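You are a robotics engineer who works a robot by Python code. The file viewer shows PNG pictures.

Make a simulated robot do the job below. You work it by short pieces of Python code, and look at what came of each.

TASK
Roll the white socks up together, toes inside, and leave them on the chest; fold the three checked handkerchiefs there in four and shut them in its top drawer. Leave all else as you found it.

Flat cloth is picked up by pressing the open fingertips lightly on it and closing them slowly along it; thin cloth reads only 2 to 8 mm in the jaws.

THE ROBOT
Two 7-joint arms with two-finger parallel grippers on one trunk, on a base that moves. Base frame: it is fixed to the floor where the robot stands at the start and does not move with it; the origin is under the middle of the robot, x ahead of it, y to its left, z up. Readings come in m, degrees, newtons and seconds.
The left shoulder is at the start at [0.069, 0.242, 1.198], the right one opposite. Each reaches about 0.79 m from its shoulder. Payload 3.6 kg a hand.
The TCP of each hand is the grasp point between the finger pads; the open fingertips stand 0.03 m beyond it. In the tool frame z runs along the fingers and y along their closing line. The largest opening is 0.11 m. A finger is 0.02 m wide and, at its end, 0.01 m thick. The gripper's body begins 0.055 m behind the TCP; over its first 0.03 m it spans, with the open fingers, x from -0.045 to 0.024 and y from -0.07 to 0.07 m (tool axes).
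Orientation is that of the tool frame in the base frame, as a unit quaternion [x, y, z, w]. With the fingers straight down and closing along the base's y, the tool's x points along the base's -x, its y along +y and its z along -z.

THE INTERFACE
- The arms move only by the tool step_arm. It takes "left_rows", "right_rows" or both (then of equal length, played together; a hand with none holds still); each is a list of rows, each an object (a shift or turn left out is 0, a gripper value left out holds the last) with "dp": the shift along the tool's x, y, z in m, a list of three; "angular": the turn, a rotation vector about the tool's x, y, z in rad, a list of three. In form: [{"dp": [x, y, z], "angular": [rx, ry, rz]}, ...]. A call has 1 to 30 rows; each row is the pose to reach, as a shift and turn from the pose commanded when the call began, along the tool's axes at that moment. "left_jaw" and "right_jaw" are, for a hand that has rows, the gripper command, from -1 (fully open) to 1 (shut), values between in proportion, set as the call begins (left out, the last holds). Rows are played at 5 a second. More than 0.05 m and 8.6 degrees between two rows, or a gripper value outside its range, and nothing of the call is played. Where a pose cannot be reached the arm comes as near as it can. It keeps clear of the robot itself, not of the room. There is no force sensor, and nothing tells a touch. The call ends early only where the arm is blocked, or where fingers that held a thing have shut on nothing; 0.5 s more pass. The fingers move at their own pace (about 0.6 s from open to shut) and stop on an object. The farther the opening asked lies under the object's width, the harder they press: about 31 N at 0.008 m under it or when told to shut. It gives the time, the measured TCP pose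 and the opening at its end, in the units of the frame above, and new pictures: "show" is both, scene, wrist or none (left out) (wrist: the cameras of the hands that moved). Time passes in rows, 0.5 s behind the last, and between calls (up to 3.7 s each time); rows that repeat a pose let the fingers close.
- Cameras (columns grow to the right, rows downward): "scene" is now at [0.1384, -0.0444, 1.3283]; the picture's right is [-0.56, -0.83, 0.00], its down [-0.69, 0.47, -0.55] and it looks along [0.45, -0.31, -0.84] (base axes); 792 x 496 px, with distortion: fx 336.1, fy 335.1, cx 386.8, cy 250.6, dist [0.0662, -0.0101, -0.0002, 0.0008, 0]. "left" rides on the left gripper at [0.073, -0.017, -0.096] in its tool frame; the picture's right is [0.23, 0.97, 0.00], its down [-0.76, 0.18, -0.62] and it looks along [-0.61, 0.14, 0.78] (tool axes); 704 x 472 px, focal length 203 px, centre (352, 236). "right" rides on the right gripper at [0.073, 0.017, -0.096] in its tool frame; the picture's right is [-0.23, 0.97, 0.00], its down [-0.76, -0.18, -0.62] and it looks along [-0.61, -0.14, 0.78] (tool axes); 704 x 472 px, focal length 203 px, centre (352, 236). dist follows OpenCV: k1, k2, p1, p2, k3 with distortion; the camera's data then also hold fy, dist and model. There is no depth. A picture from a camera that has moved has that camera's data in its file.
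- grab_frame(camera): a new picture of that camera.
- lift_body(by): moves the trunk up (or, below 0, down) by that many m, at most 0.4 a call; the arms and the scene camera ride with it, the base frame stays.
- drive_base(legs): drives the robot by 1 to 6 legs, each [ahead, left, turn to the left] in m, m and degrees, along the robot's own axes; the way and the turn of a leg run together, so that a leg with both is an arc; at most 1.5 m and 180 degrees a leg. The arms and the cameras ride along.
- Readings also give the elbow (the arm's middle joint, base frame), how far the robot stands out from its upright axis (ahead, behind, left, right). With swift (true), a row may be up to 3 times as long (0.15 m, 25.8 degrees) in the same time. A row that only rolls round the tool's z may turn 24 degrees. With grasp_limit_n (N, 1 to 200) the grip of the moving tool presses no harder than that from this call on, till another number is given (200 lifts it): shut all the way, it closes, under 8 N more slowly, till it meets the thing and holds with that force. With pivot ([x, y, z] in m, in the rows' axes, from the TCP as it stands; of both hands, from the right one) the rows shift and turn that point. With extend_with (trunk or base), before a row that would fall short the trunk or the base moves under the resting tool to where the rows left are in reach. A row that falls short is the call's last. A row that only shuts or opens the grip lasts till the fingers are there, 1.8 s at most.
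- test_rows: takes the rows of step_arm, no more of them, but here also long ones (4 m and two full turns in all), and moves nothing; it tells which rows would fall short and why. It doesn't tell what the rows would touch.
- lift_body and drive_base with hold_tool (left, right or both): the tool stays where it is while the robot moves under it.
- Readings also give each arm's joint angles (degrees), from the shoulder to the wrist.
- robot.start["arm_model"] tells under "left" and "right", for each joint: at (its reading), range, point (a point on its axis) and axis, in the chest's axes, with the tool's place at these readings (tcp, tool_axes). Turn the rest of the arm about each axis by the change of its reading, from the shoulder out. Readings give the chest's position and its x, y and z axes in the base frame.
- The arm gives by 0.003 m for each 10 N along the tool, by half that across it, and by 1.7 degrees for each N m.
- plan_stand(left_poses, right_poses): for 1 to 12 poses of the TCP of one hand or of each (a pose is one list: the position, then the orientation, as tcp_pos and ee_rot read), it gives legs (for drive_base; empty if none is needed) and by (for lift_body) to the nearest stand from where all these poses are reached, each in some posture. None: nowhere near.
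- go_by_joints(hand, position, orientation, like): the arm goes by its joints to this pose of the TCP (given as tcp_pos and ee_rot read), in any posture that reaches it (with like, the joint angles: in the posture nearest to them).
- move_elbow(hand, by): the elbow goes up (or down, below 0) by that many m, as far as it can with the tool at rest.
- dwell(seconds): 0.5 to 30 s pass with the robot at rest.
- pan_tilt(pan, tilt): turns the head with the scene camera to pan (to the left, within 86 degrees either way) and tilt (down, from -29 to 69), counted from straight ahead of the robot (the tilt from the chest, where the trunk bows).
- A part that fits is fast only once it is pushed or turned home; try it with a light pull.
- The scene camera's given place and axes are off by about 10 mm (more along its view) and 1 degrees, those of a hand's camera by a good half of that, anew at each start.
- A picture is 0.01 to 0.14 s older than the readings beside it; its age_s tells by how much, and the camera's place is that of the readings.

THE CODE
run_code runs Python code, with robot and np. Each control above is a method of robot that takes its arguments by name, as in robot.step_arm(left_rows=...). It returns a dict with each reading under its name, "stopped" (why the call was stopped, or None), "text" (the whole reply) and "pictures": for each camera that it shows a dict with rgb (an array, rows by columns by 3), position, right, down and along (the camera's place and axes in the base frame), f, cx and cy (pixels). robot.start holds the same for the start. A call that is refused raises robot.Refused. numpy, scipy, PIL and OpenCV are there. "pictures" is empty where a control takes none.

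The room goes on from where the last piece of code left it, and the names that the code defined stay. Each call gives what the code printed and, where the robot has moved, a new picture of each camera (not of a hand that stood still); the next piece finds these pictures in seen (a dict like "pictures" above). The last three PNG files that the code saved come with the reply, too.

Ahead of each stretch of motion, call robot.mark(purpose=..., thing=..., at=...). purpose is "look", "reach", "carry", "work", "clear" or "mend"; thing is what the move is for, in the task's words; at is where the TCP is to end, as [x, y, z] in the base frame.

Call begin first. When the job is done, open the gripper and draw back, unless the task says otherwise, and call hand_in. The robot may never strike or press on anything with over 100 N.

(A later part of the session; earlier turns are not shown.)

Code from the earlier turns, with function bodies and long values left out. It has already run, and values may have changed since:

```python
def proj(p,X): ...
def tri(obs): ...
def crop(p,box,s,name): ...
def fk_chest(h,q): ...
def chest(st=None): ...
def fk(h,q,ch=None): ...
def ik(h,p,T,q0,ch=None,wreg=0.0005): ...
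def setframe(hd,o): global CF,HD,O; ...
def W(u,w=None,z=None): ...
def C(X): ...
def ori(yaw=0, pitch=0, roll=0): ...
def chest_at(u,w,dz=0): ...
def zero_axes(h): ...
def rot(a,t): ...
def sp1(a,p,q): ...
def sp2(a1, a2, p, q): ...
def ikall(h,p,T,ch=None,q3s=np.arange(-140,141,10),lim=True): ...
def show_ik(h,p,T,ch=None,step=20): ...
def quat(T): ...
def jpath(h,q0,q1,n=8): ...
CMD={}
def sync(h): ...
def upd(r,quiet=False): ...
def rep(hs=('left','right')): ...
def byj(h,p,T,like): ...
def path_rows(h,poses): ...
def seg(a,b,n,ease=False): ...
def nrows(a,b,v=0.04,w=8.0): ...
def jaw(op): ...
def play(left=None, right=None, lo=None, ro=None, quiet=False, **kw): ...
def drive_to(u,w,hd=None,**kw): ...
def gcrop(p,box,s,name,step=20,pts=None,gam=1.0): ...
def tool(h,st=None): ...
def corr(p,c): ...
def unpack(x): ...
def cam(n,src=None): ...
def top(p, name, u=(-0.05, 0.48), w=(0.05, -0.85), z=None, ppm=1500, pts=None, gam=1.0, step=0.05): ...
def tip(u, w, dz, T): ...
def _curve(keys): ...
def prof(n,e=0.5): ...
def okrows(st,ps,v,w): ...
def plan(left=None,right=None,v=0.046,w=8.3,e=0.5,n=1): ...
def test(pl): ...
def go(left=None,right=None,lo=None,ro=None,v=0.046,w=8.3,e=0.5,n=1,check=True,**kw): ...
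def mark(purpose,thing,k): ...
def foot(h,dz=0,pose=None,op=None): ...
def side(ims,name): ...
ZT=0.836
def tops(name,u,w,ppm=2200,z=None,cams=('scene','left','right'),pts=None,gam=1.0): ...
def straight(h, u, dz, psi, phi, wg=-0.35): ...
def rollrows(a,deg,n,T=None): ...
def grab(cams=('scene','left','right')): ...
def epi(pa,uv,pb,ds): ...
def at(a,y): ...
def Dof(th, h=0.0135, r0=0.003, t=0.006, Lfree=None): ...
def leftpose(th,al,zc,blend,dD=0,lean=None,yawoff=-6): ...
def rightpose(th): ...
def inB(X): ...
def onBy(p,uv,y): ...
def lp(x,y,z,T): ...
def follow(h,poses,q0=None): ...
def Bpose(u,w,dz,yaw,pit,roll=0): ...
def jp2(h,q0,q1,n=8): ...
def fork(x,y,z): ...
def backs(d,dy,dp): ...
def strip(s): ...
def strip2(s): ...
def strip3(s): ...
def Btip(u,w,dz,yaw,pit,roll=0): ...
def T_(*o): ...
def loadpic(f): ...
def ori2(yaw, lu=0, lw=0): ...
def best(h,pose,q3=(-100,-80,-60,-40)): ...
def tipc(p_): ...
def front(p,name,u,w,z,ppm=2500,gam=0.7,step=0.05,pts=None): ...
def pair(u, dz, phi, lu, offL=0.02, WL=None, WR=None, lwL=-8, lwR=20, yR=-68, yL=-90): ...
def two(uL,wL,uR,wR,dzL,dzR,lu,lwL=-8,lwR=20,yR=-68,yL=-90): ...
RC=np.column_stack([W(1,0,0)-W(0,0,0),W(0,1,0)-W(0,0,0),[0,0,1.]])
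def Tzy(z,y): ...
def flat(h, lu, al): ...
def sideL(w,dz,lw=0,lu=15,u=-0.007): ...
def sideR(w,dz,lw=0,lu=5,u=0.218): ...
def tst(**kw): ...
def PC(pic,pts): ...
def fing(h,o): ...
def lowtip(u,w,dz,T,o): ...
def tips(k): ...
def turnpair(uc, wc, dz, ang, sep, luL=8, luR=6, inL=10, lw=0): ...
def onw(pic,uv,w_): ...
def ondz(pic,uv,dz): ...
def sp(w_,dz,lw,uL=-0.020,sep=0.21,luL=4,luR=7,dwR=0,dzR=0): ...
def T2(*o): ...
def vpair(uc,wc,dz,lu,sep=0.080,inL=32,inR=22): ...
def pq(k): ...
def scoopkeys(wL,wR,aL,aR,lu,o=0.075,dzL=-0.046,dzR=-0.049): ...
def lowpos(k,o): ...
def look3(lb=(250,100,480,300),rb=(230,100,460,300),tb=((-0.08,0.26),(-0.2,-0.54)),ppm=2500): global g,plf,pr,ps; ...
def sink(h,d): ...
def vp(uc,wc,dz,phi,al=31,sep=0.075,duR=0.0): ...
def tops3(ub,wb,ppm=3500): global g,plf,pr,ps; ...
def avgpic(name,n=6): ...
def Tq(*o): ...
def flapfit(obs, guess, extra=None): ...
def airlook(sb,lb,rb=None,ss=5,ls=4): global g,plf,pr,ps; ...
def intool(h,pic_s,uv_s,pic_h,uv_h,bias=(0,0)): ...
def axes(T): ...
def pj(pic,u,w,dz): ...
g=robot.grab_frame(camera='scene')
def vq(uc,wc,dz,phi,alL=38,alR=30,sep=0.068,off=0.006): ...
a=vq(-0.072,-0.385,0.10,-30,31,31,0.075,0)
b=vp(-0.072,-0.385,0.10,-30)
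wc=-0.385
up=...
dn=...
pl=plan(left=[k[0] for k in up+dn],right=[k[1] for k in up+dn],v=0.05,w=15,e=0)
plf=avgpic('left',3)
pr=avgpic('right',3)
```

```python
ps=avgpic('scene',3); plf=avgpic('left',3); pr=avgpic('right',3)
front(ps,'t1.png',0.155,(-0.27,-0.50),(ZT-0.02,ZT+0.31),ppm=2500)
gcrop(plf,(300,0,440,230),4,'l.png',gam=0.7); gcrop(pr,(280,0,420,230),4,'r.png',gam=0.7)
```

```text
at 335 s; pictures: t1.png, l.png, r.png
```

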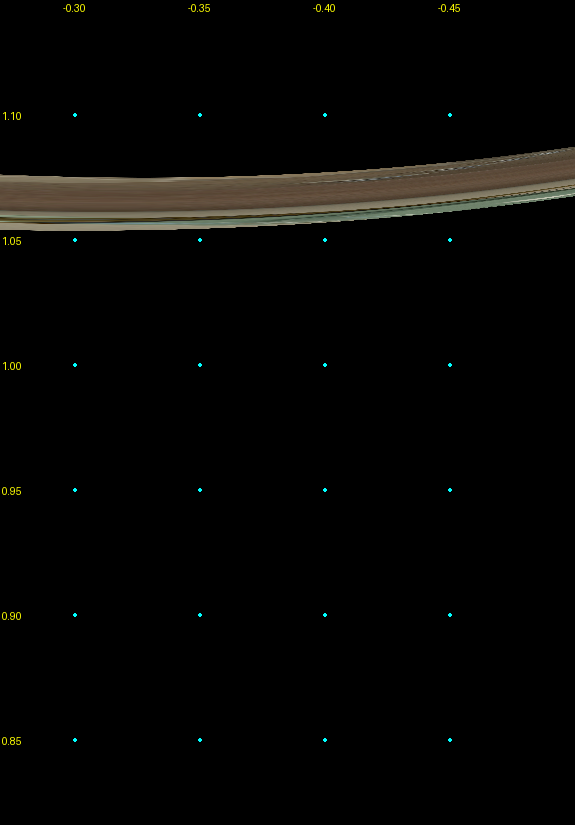

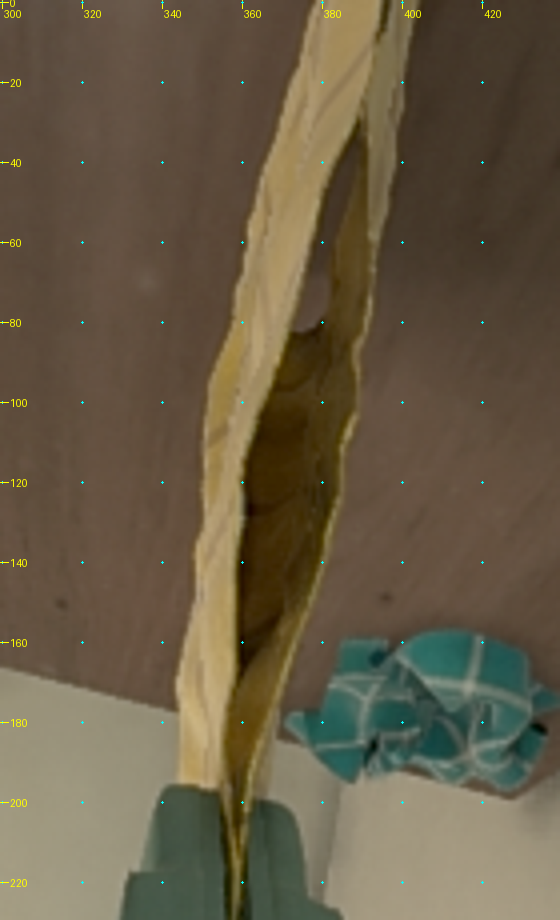

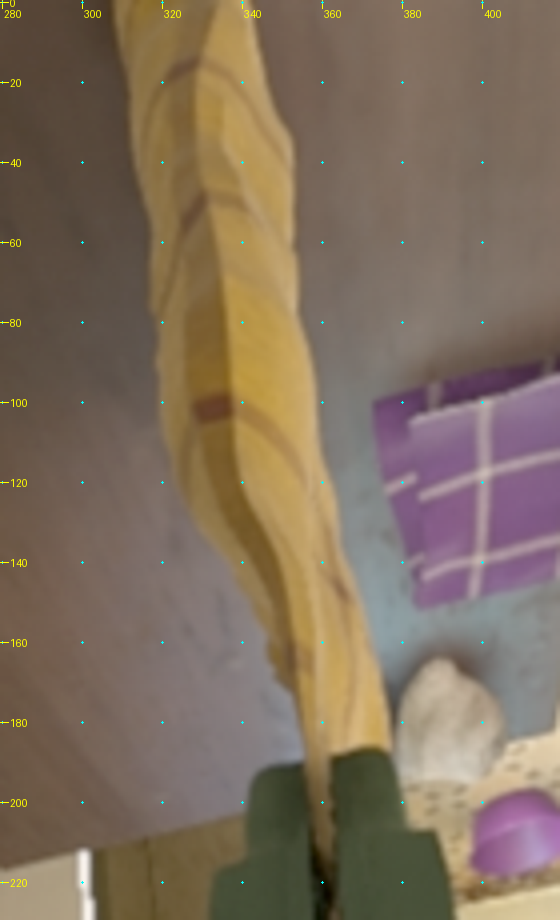

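```python
ps=avgpic('scene',3)
front(ps,'t1.png',0.155,(-0.27,-0.50),(-0.02,0.31),ppm=2800)
```

```text
at 335 s; pictures: t1.png
```

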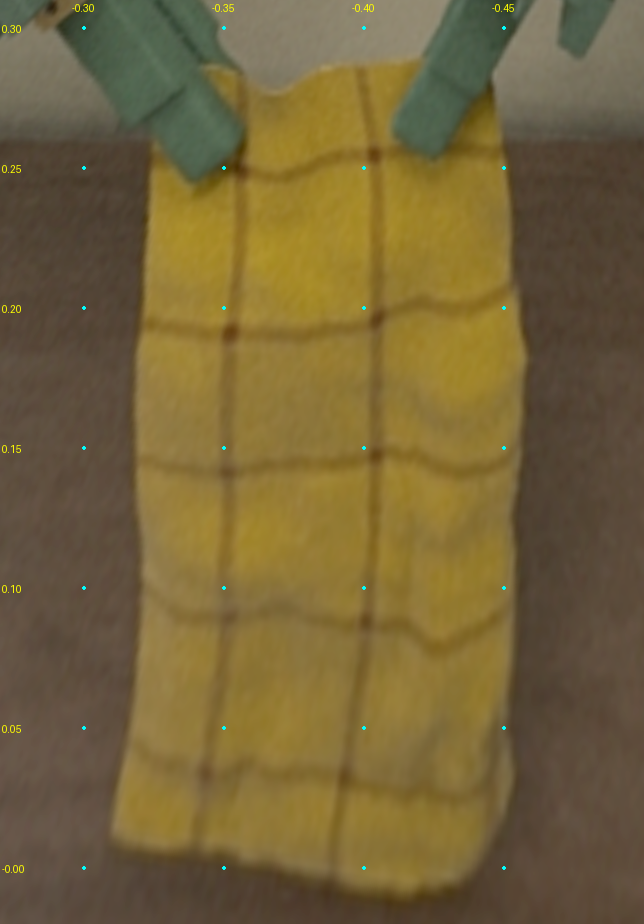

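```python
dn1=[vq(0.128,wc,0.235,-8), vq(0.06,wc,0.185,-18), vq(-0.072,wc,0.10,-30)]
mark('work','yellow handkerchief: second fold',dn1[-1][0])
go(left=[k[0] for k in dn1],right=[k[1] for k in dn1],v=0.025)
ps=avgpic('scene',3); plf=avgpic('left',3); pr=avgpic('right',3)
top(ps,'t1.png',(-0.08,0.2),(-0.25,-0.53),ZT,3000)
top(plf,'l.png',(-0.08,0.2),(-0.25,-0.53),ZT,3000,gam=0.8)
top(pr,'r.png',(-0.08,0.2),(-0.25,-0.53),ZT,3000,gam=0.8)
```

```text
left err [-0.0004 -0.0003 -0.0001] deg 0.3
right err [-0.0001 -0.0004  0.0001] deg 0.4
left C [-0.0621 -0.3328  0.9538] z [-0.39 -0.62 -0.68] y [ 0.87  0.   -0.5 ] open 0.0022 q [  90   60 -121  123  136  -53  -31]
right C [-0.0576 -0.4344  0.9612] z [-0.43  0.51 -0.75] y [-0.87 -0.    0.5 ] open 0.0022 q [ 50  18 -70 110 110 -94  26]
t 338.5 chest [0.1006, -0.4491, 1.2596]
at 339 s; pictures: scene, right, left, t1.png, l.png, r.png
```

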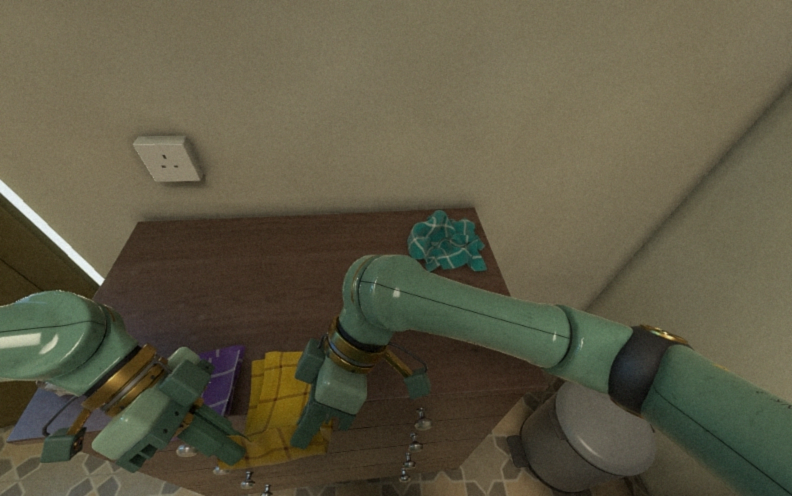

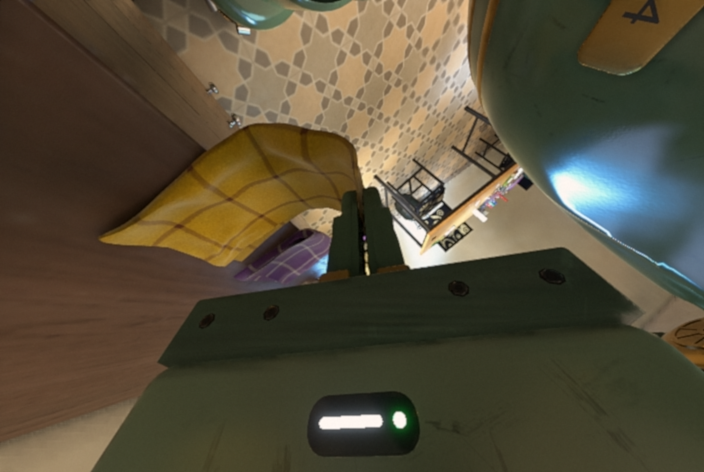

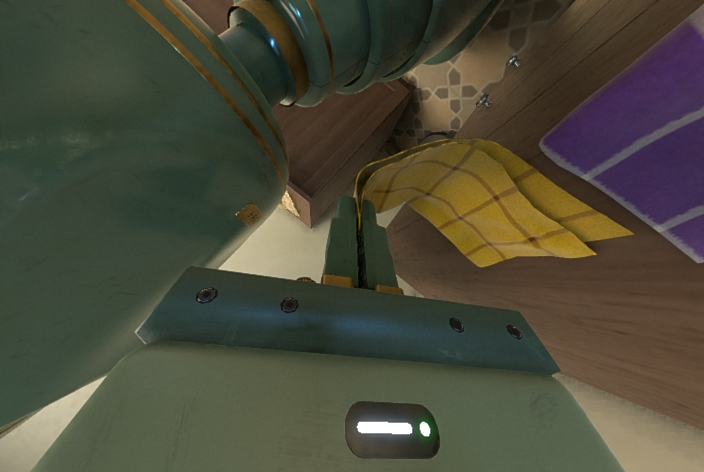

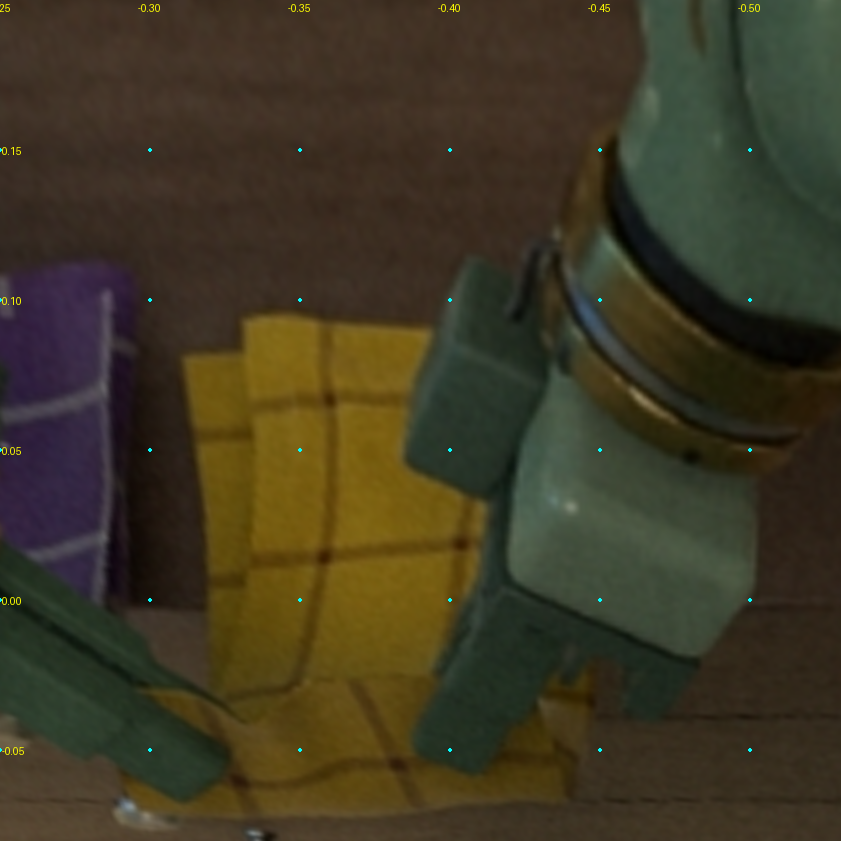

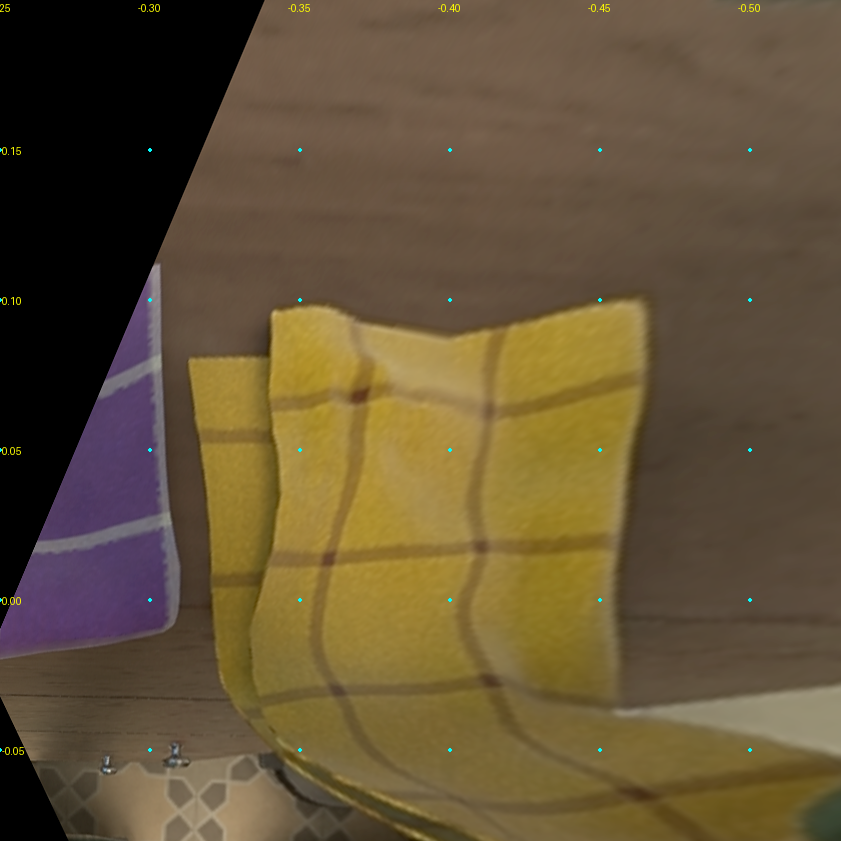

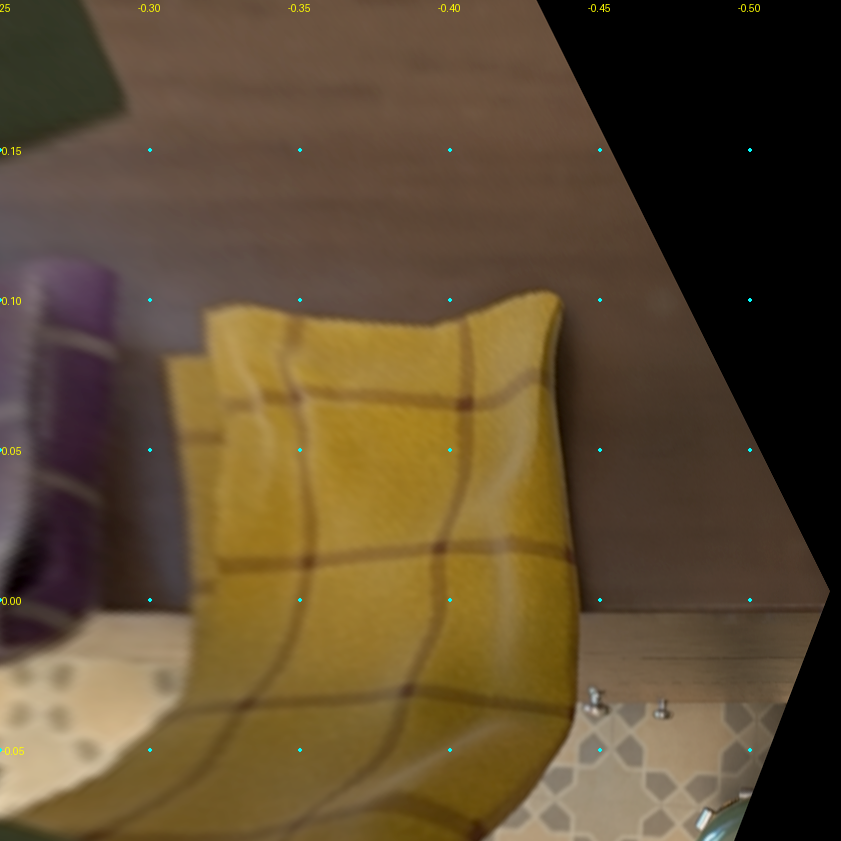

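```python
wc=-0.384
dn2=[vq(-0.03,wc,0.10,-30), vq(0.015,wc,0.078,-32), vq(0.043,wc,0.052,-35), vq(0.056,wc,0.033,-36)]
mark('work','yellow handkerchief: second fold',dn2[-1][0])
go(left=[k[0] for k in dn2],right=[k[1] for k in dn2],v=0.018)
ps=avgpic('scene',3); plf=avgpic('left',3); pr=avgpic('right',3)
top(ps,'t1.png',(-0.08,0.2),(-0.25,-0.53),ZT+0.01,3000)
gcrop(plf,(260,60,520,300),4,'l.png',gam=0.7); gcrop(pr,(200,60,460,300),4,'r.png',gam=0.7)
```

```text
left err [ 0.0003 -0.0001  0.0003] deg 0.1
right err [ 0.0002 -0.0004 -0.0005] deg 0.3
left C [ 0.0684 -0.3316  0.886 ] z [-0.46 -0.62 -0.64] y [ 0.81 -0.   -0.59] open 0.0022 q [ 70  41 -98  78 153 -82 -36]
right C [ 0.0732 -0.4334  0.8919] z [-0.51  0.5  -0.7 ] y [-0.81 -0.    0.59] open 0.0022 q [  54    4  -64   62  122 -103   -2]
t 341.4 chest [0.1005, -0.449, 1.26]
at 342 s; pictures: scene, right, left, t1.png, l.png, r.png
```

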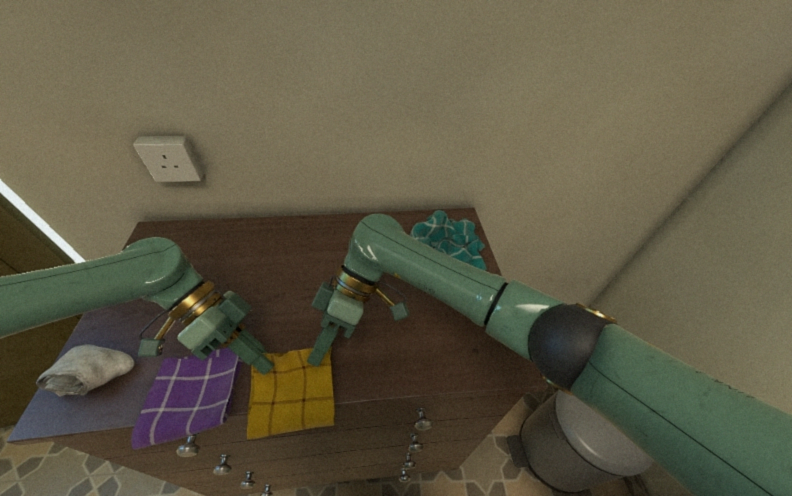

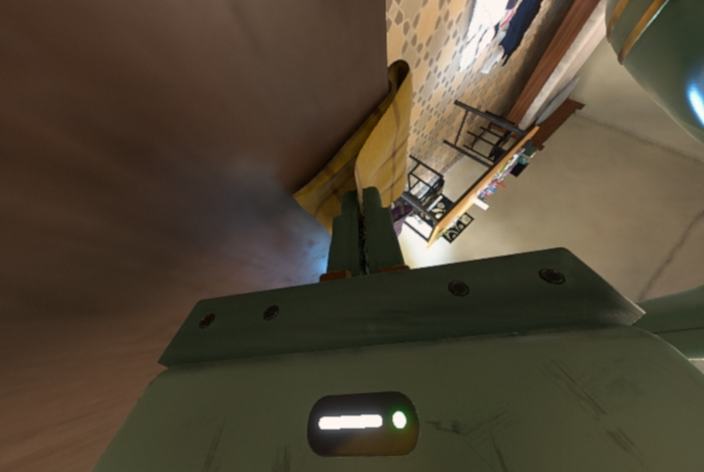

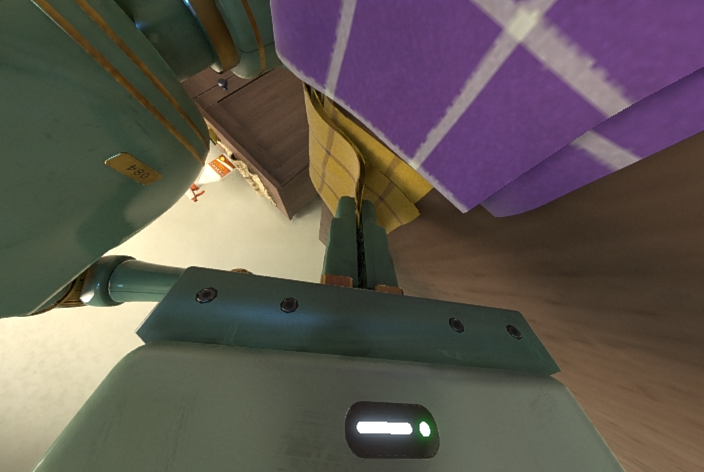

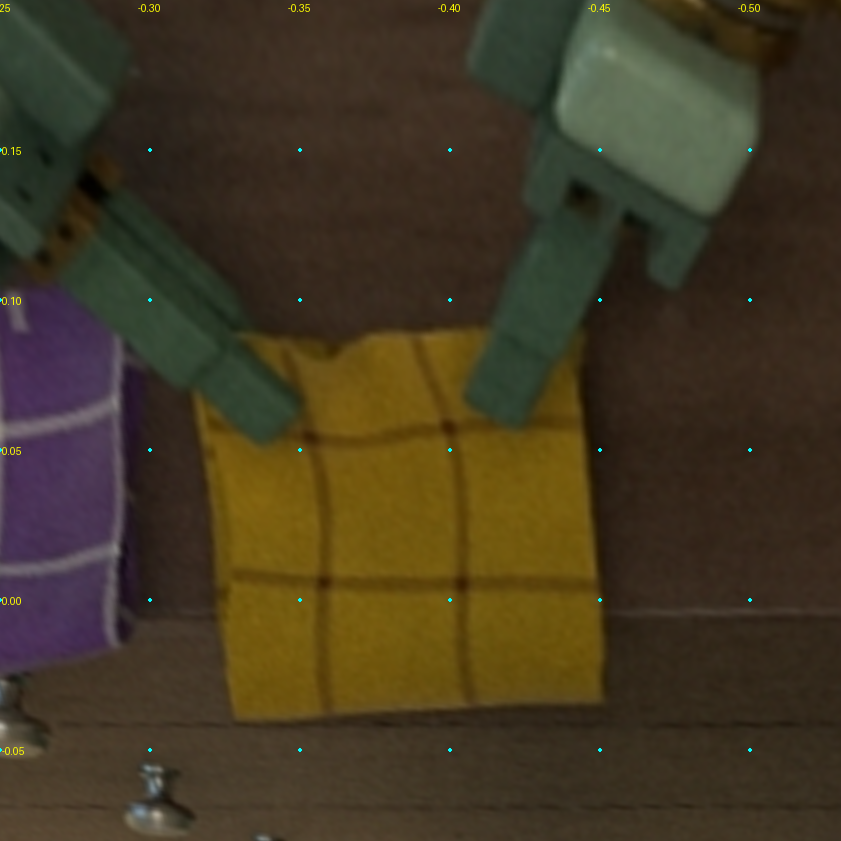

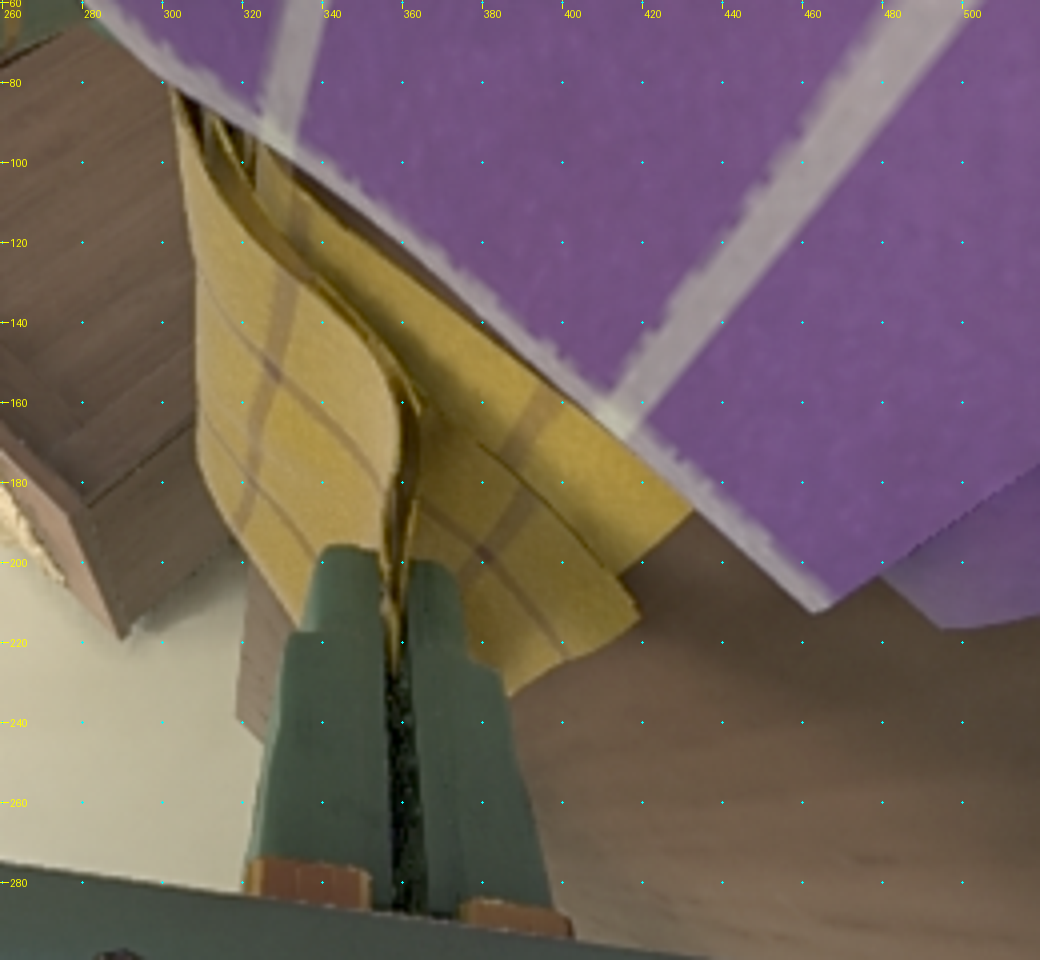

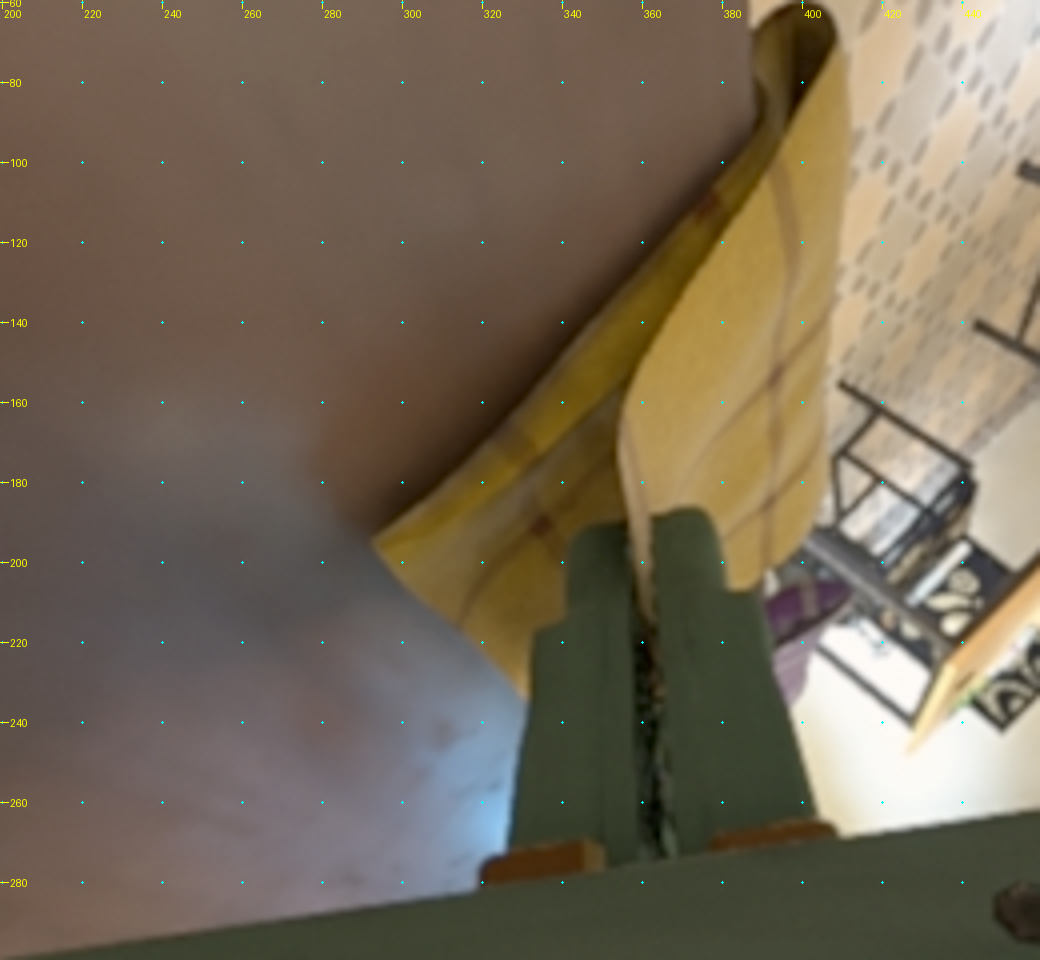

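```python
k1=vq(0.059,wc,0.032,-36); k2=vq(0.092,wc,0.037,-36); k3=vq(0.125,wc,0.085,-28,36,28,0.085,0)
print(tst(left=[k1[0],k2[0],k3[0]],right=[k1[1],k2[1],k3[1]],v=0.018))
mark('clear','yellow handkerchief',k3[0])
pl=plan(left=[k1[0]],right=[k1[1]],v=0.01,e=0)
play(pl['left']+[pl['left'][-1]],pl['right']+[pl['right'][-1]],lo=0.02,ro=0.02)
go(left=[k2[0],k3[0]],right=[k2[1],k3[1]],v=0.018)
ps=avgpic('scene',5); plf=avgpic('left',3); pr=avgpic('right',3)
top(ps,'t1.png',(-0.08,0.2),(-0.13,-0.53),ZT+0.008,2600)
gcrop(ps,(395,195,505,285),9,'s.png',gam=0.8,step=10)
```

```text
every row is in reach
left err [ 0.0003 -0.0004  0.0004] deg 0.1
right err [ 0.0007 -0.0007  0.0004] deg 0.3
left C [ 0.0715 -0.332   0.8851] z [-0.46 -0.62 -0.64] y [ 0.81 -0.   -0.59] open 0.0203 q [ 69  41 -96  77 153 -83 -35]
right C [ 0.0767 -0.4337  0.8918] z [-0.51  0.5  -0.7 ] y [-0.81 -0.    0.59] open 0.0203 q [  54    4  -64   61  122 -103   -3]
t 342.2 chest [0.1004, -0.4491, 1.26]
left err [-0.0003 -0.0006  0.0005] deg 0.3
right err [ 0.0007 -0.0006  0.0005] deg 0.4
left C [ 0.1361 -0.3245  0.9429] z [-0.38 -0.59 -0.72] y [ 0.88  0.   -0.47] open 0.0203 q [ 72  39 -85  72 149 -94 -29]
right C [ 0.1381 -0.4412  0.9449] z [-0.42  0.47 -0.78] y [-0.88 -0.    0.47] open 0.0203 q [  64    2  -62   55  123 -107   -4]
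t 344.1 chest [0.1004, -0.4491, 1.2601]
at 344 s; pictures: scene, right, left, t1.png, s.png
```

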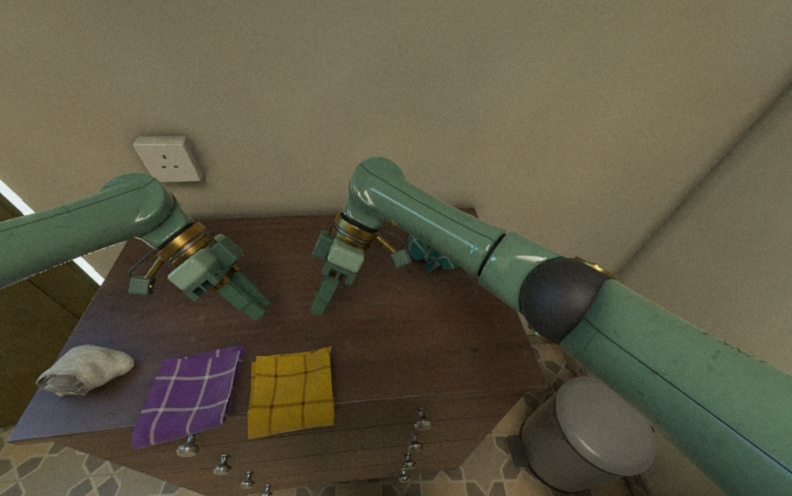

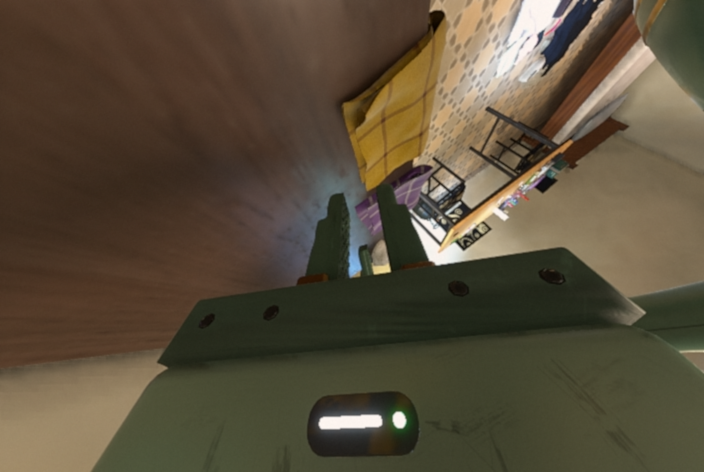

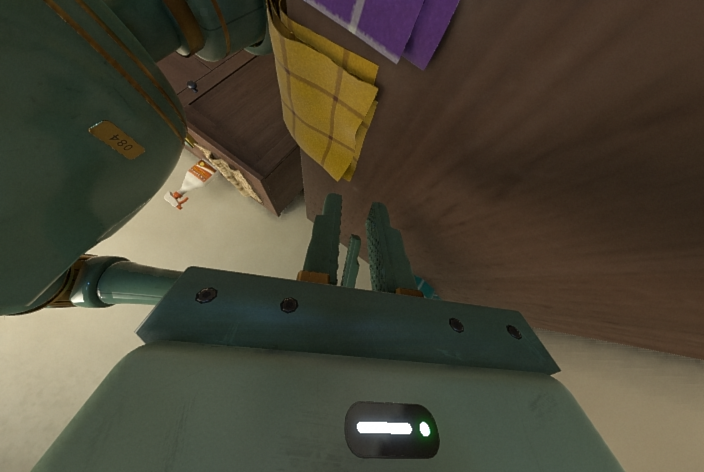

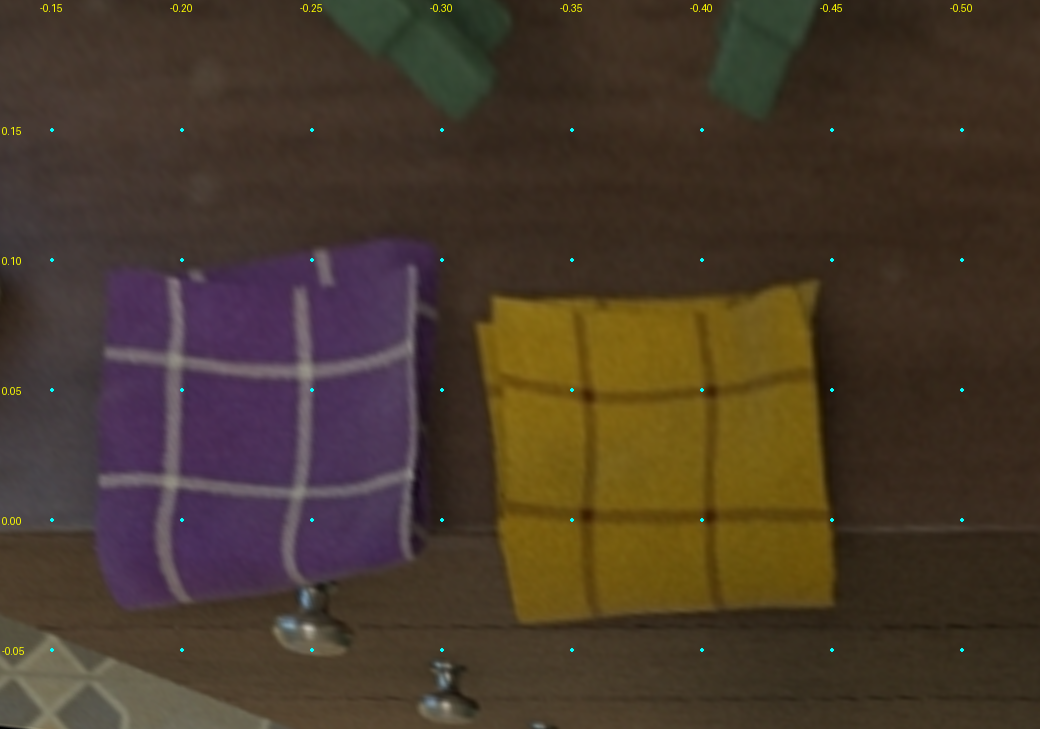

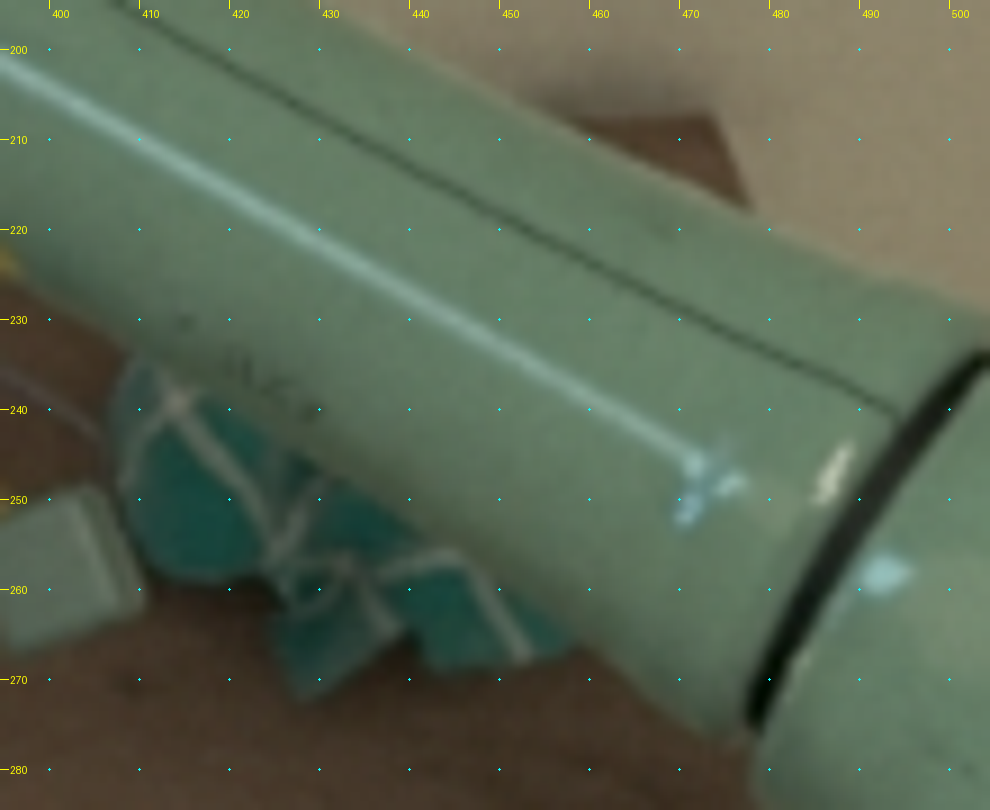

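```python
kR=tip(0.285,-0.69,0.135,ori2(90,10,5))
print(axes(kR[1]), axes(CMD['right'][1]))
print(tst(right=[kR]))
mark('reach','teal handkerchief',kR)
go(right=[kR],ro=0.05)
ps=avgpic('scene',6); pr=avgpic('right',5)
gcrop(ps,(395,195,505,285),9,'s.png',gam=0.7,step=10)
top(pr,'r.png',(0.2,0.46),(-0.56,-0.82),ZT+0.015,3800,gam=0.7)
```

```text
('x', array([ 0.02, -1.  , -0.09]), 'y', array([-0.98,  0.  , -0.17]), 'z', array([ 0.17,  0.09, -0.98])) ('x', array([-0.22, -0.88, -0.41]), 'y', array([-0.88,  0.  ,  0.47]), 'z', array([-0.41,  0.47, -0.78]))
every row is in reach
right err [-0.0001 -0.0012 -0.0001] deg 0.2
right C [ 0.2797 -0.6938  1.0003] z [ 0.17  0.09 -0.98] y [-0.99  0.   -0.17] open 0.0503 q [  72   26  -60   68   96 -106  -22]
t 346.1 chest [0.1003, -0.4492, 1.2601]
at 346 s; pictures: scene, right, s.png, r.png
```

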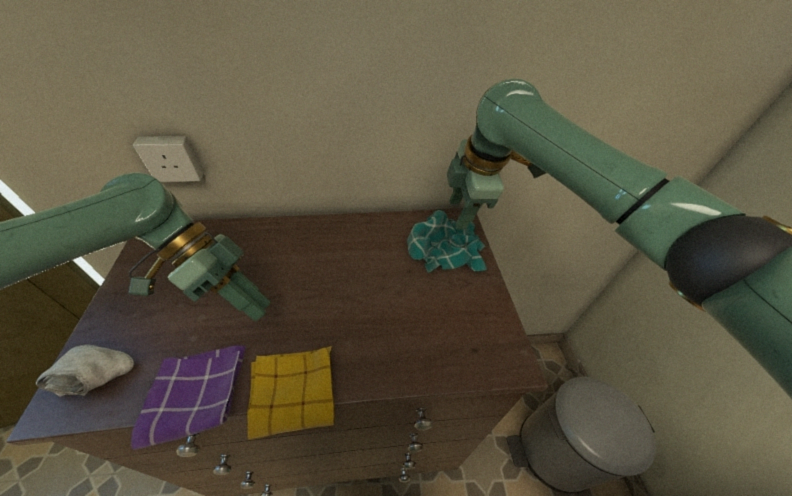

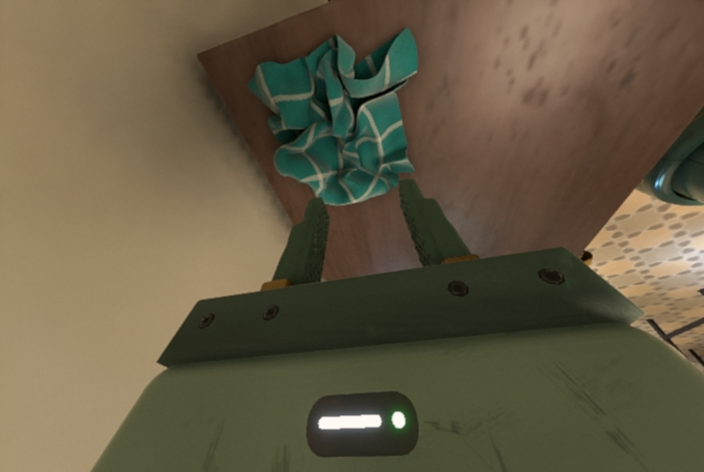

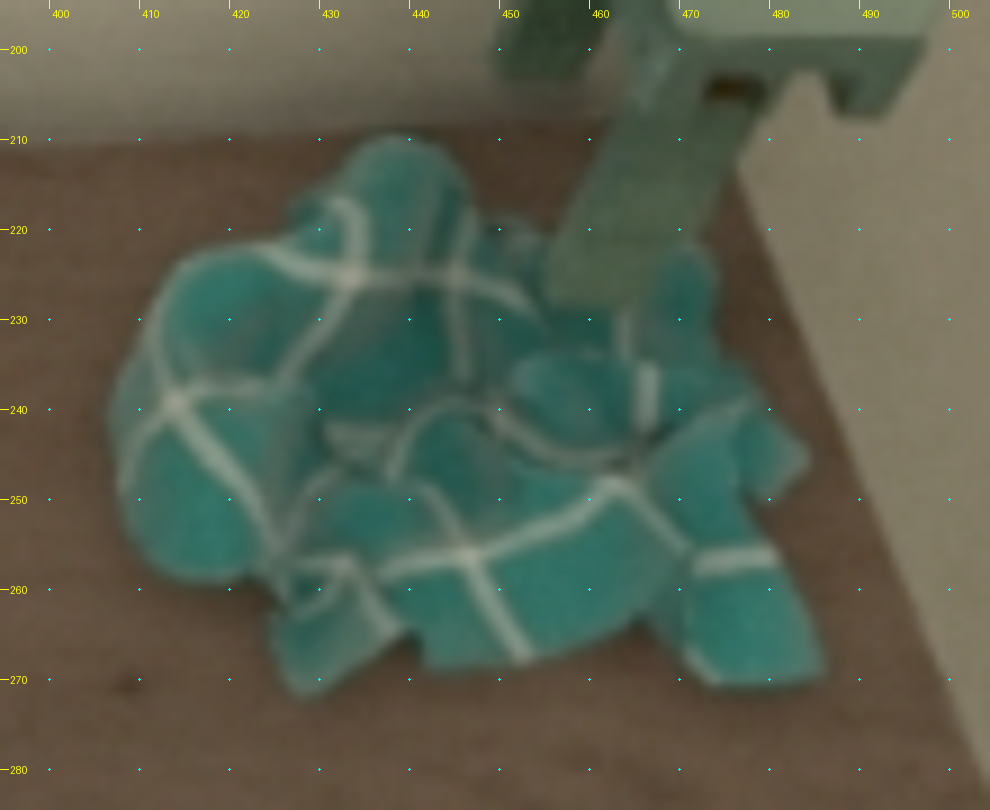

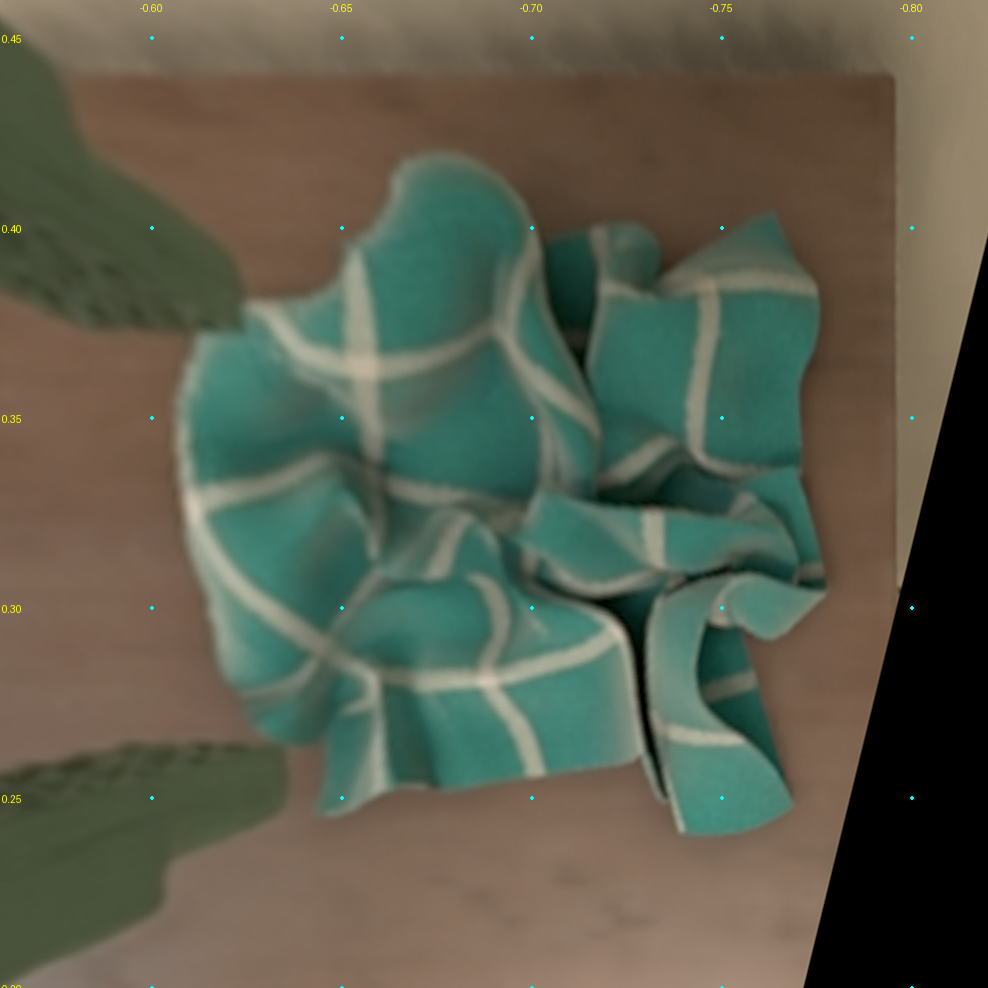

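```python
gcrop(pr,(240,15,430,215),5.5,'r.png',gam=0.65,step=10)
gcrop(ps,(440,215,495,280),16,'s.png',gam=0.6,step=5)
```

```text
at 346 s; pictures: r.png, s.png
```

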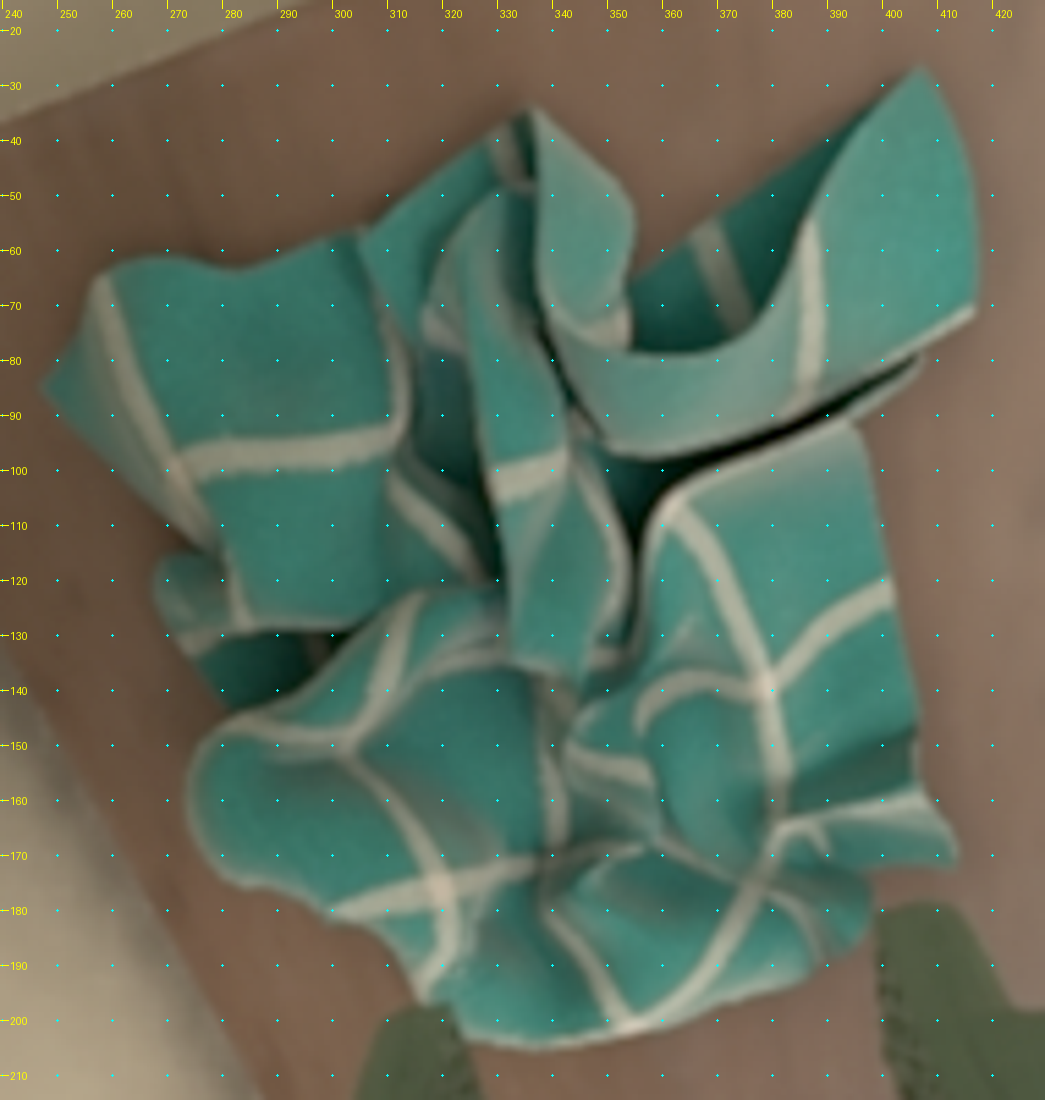

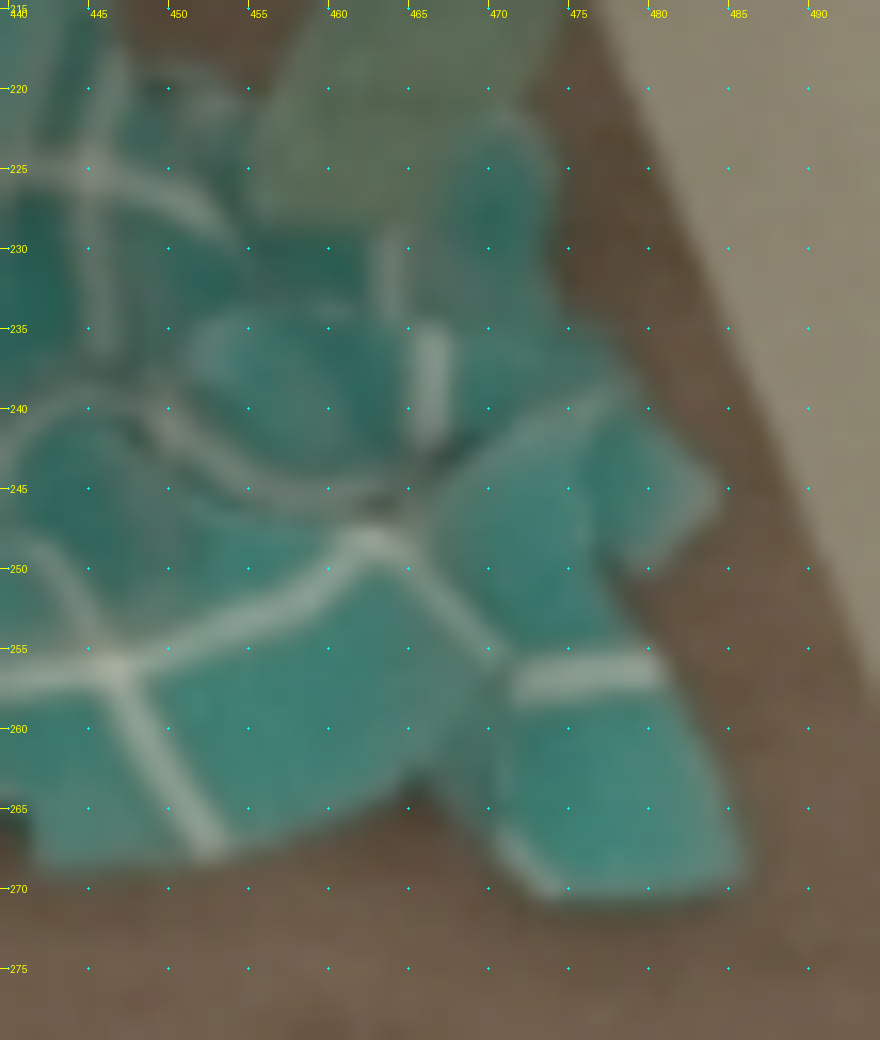

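```python
F={'cornerB':((486,269.5),(407,27)),'hemstripe':((473.5,270),(417,71.5)),'stripe_out':((480.5,256.5),(386.5,55)),'stripe_in':((471.5,257.5),(386.5,86)),
'x_front':((446.5,256.5),(379.5,140)),'x_ridge':((462.5,248.5),(361,106)),'hem_s':((452.5,268),(401.5,122)),'hemturn':((465,263.5),(396,92)),'spout':((484.5,245.5),(337,34)),
'ridge_stripe':((466.5,235),(330,103)),'cornerA':((428.5,272),(413.5,172)),'x_back':((433.5,225),(319.5,176)),'x_left':((414,239.5),(355,201))}
for n,(a,b) in F.items(): print(n,Tq((ps,a),(pr,b)))
for h in ['left','right']:
    print(h,[j['range'] for j in robot.start['arm_model'][h]['joints']] if 'joints' in robot.start['arm_model'][h] else robot.start['arm_model'][h].keys())
```

```text
cornerB (array([ 0.247, -0.769, -0.002]), array([0.6, 2.1]))
hemstripe (array([ 0.24 , -0.739,  0.008]), array([0.4, 1.2]))
stripe_out (array([ 0.264, -0.757,  0.022]), array([0.6, 2. ]))
stripe_in (array([ 0.266, -0.737,  0.02 ]), array([1.3, 3.8]))
x_front (array([ 0.279, -0.688,  0.012]), array([1. , 2.2]))
x_ridge (array([ 0.292, -0.725,  0.02 ]), array([0.8, 2. ]))
hem_s (array([ 0.255, -0.698,  0.   ]), array([0.8, 1.8]))
hemturn (array([ 0.26 , -0.726,  0.006]), array([0.1, 0.4]))
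spout (array([ 0.303, -0.779,  0.013]), array([0.7, 2.6]))
ridge_stripe (array([ 0.317, -0.737,  0.036]), array([0.9, 2.5]))
cornerA (array([ 0.244, -0.642,  0.008]), array([1.4, 2.5]))
x_back (array([ 0.35, -0.67,  0.04]), array([0.9, 1.8]))
x_left (array([ 0.32 , -0.622,  0.028]), array([0.9, 1.6]))
left dict_keys(['at', 'range', 'point', 'axis', 'slides', 'tcp', 'tool_axes'])
right dict_keys(['at', 'range', 'point', 'axis', 'slides', 'tcp', 'tool_axes'])
at 346 s; pictures: none, as the robot has not moved
```

```python
print({h:np.round(robot.start['arm_model'][h]['range']).tolist() for h in ['left','right']})
Tg=ori2(20,4,0)
ks=[tip(0.263,-0.745,0.055,ori2(28,5,0)), tip(0.262,-0.748,0.0075,Tg)]
print(tst(right=ks,v=0.025))
mark('reach','teal handkerchief',ks[-1])
go(right=ks,ro=0.05,v=0.025)
ps=avgpic('scene',4); pr=avgpic('right',4)
gcrop(pr,(260,100,470,290),5,'r.png',gam=0.65,step=10)
gcrop(ps,(430,200,520,290),10,'s.png',gam=0.6,step=10)
```

```text
{'left': [[-66.0, 170.0], [-23.0, 147.0], [-147.0, 147.0], [2.0, 144.0], [-164.0, 164.0], [-164.0, 164.0], [-172.0, 172.0]], 'right': [[-66.0, 170.0], [-23.0, 147.0], [-147.0, 147.0], [2.0, 144.0], [-164.0, 164.0], [-164.0, 164.0], [-172.0, 172.0]]}
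every row is in reach
right err [-0.0001 -0.0004 -0.0001] deg 0.2
right C [ 0.2599 -0.7484  0.8733] z [ 0.07  0.   -1.  ] y [-0.34  0.94 -0.02] open 0.0503 q [ 63  26 -63  55  87 -94  34]
t 348.7 chest [0.1003, -0.4494, 1.2601]
at 349 s; pictures: scene, right, r.png, s.png
```

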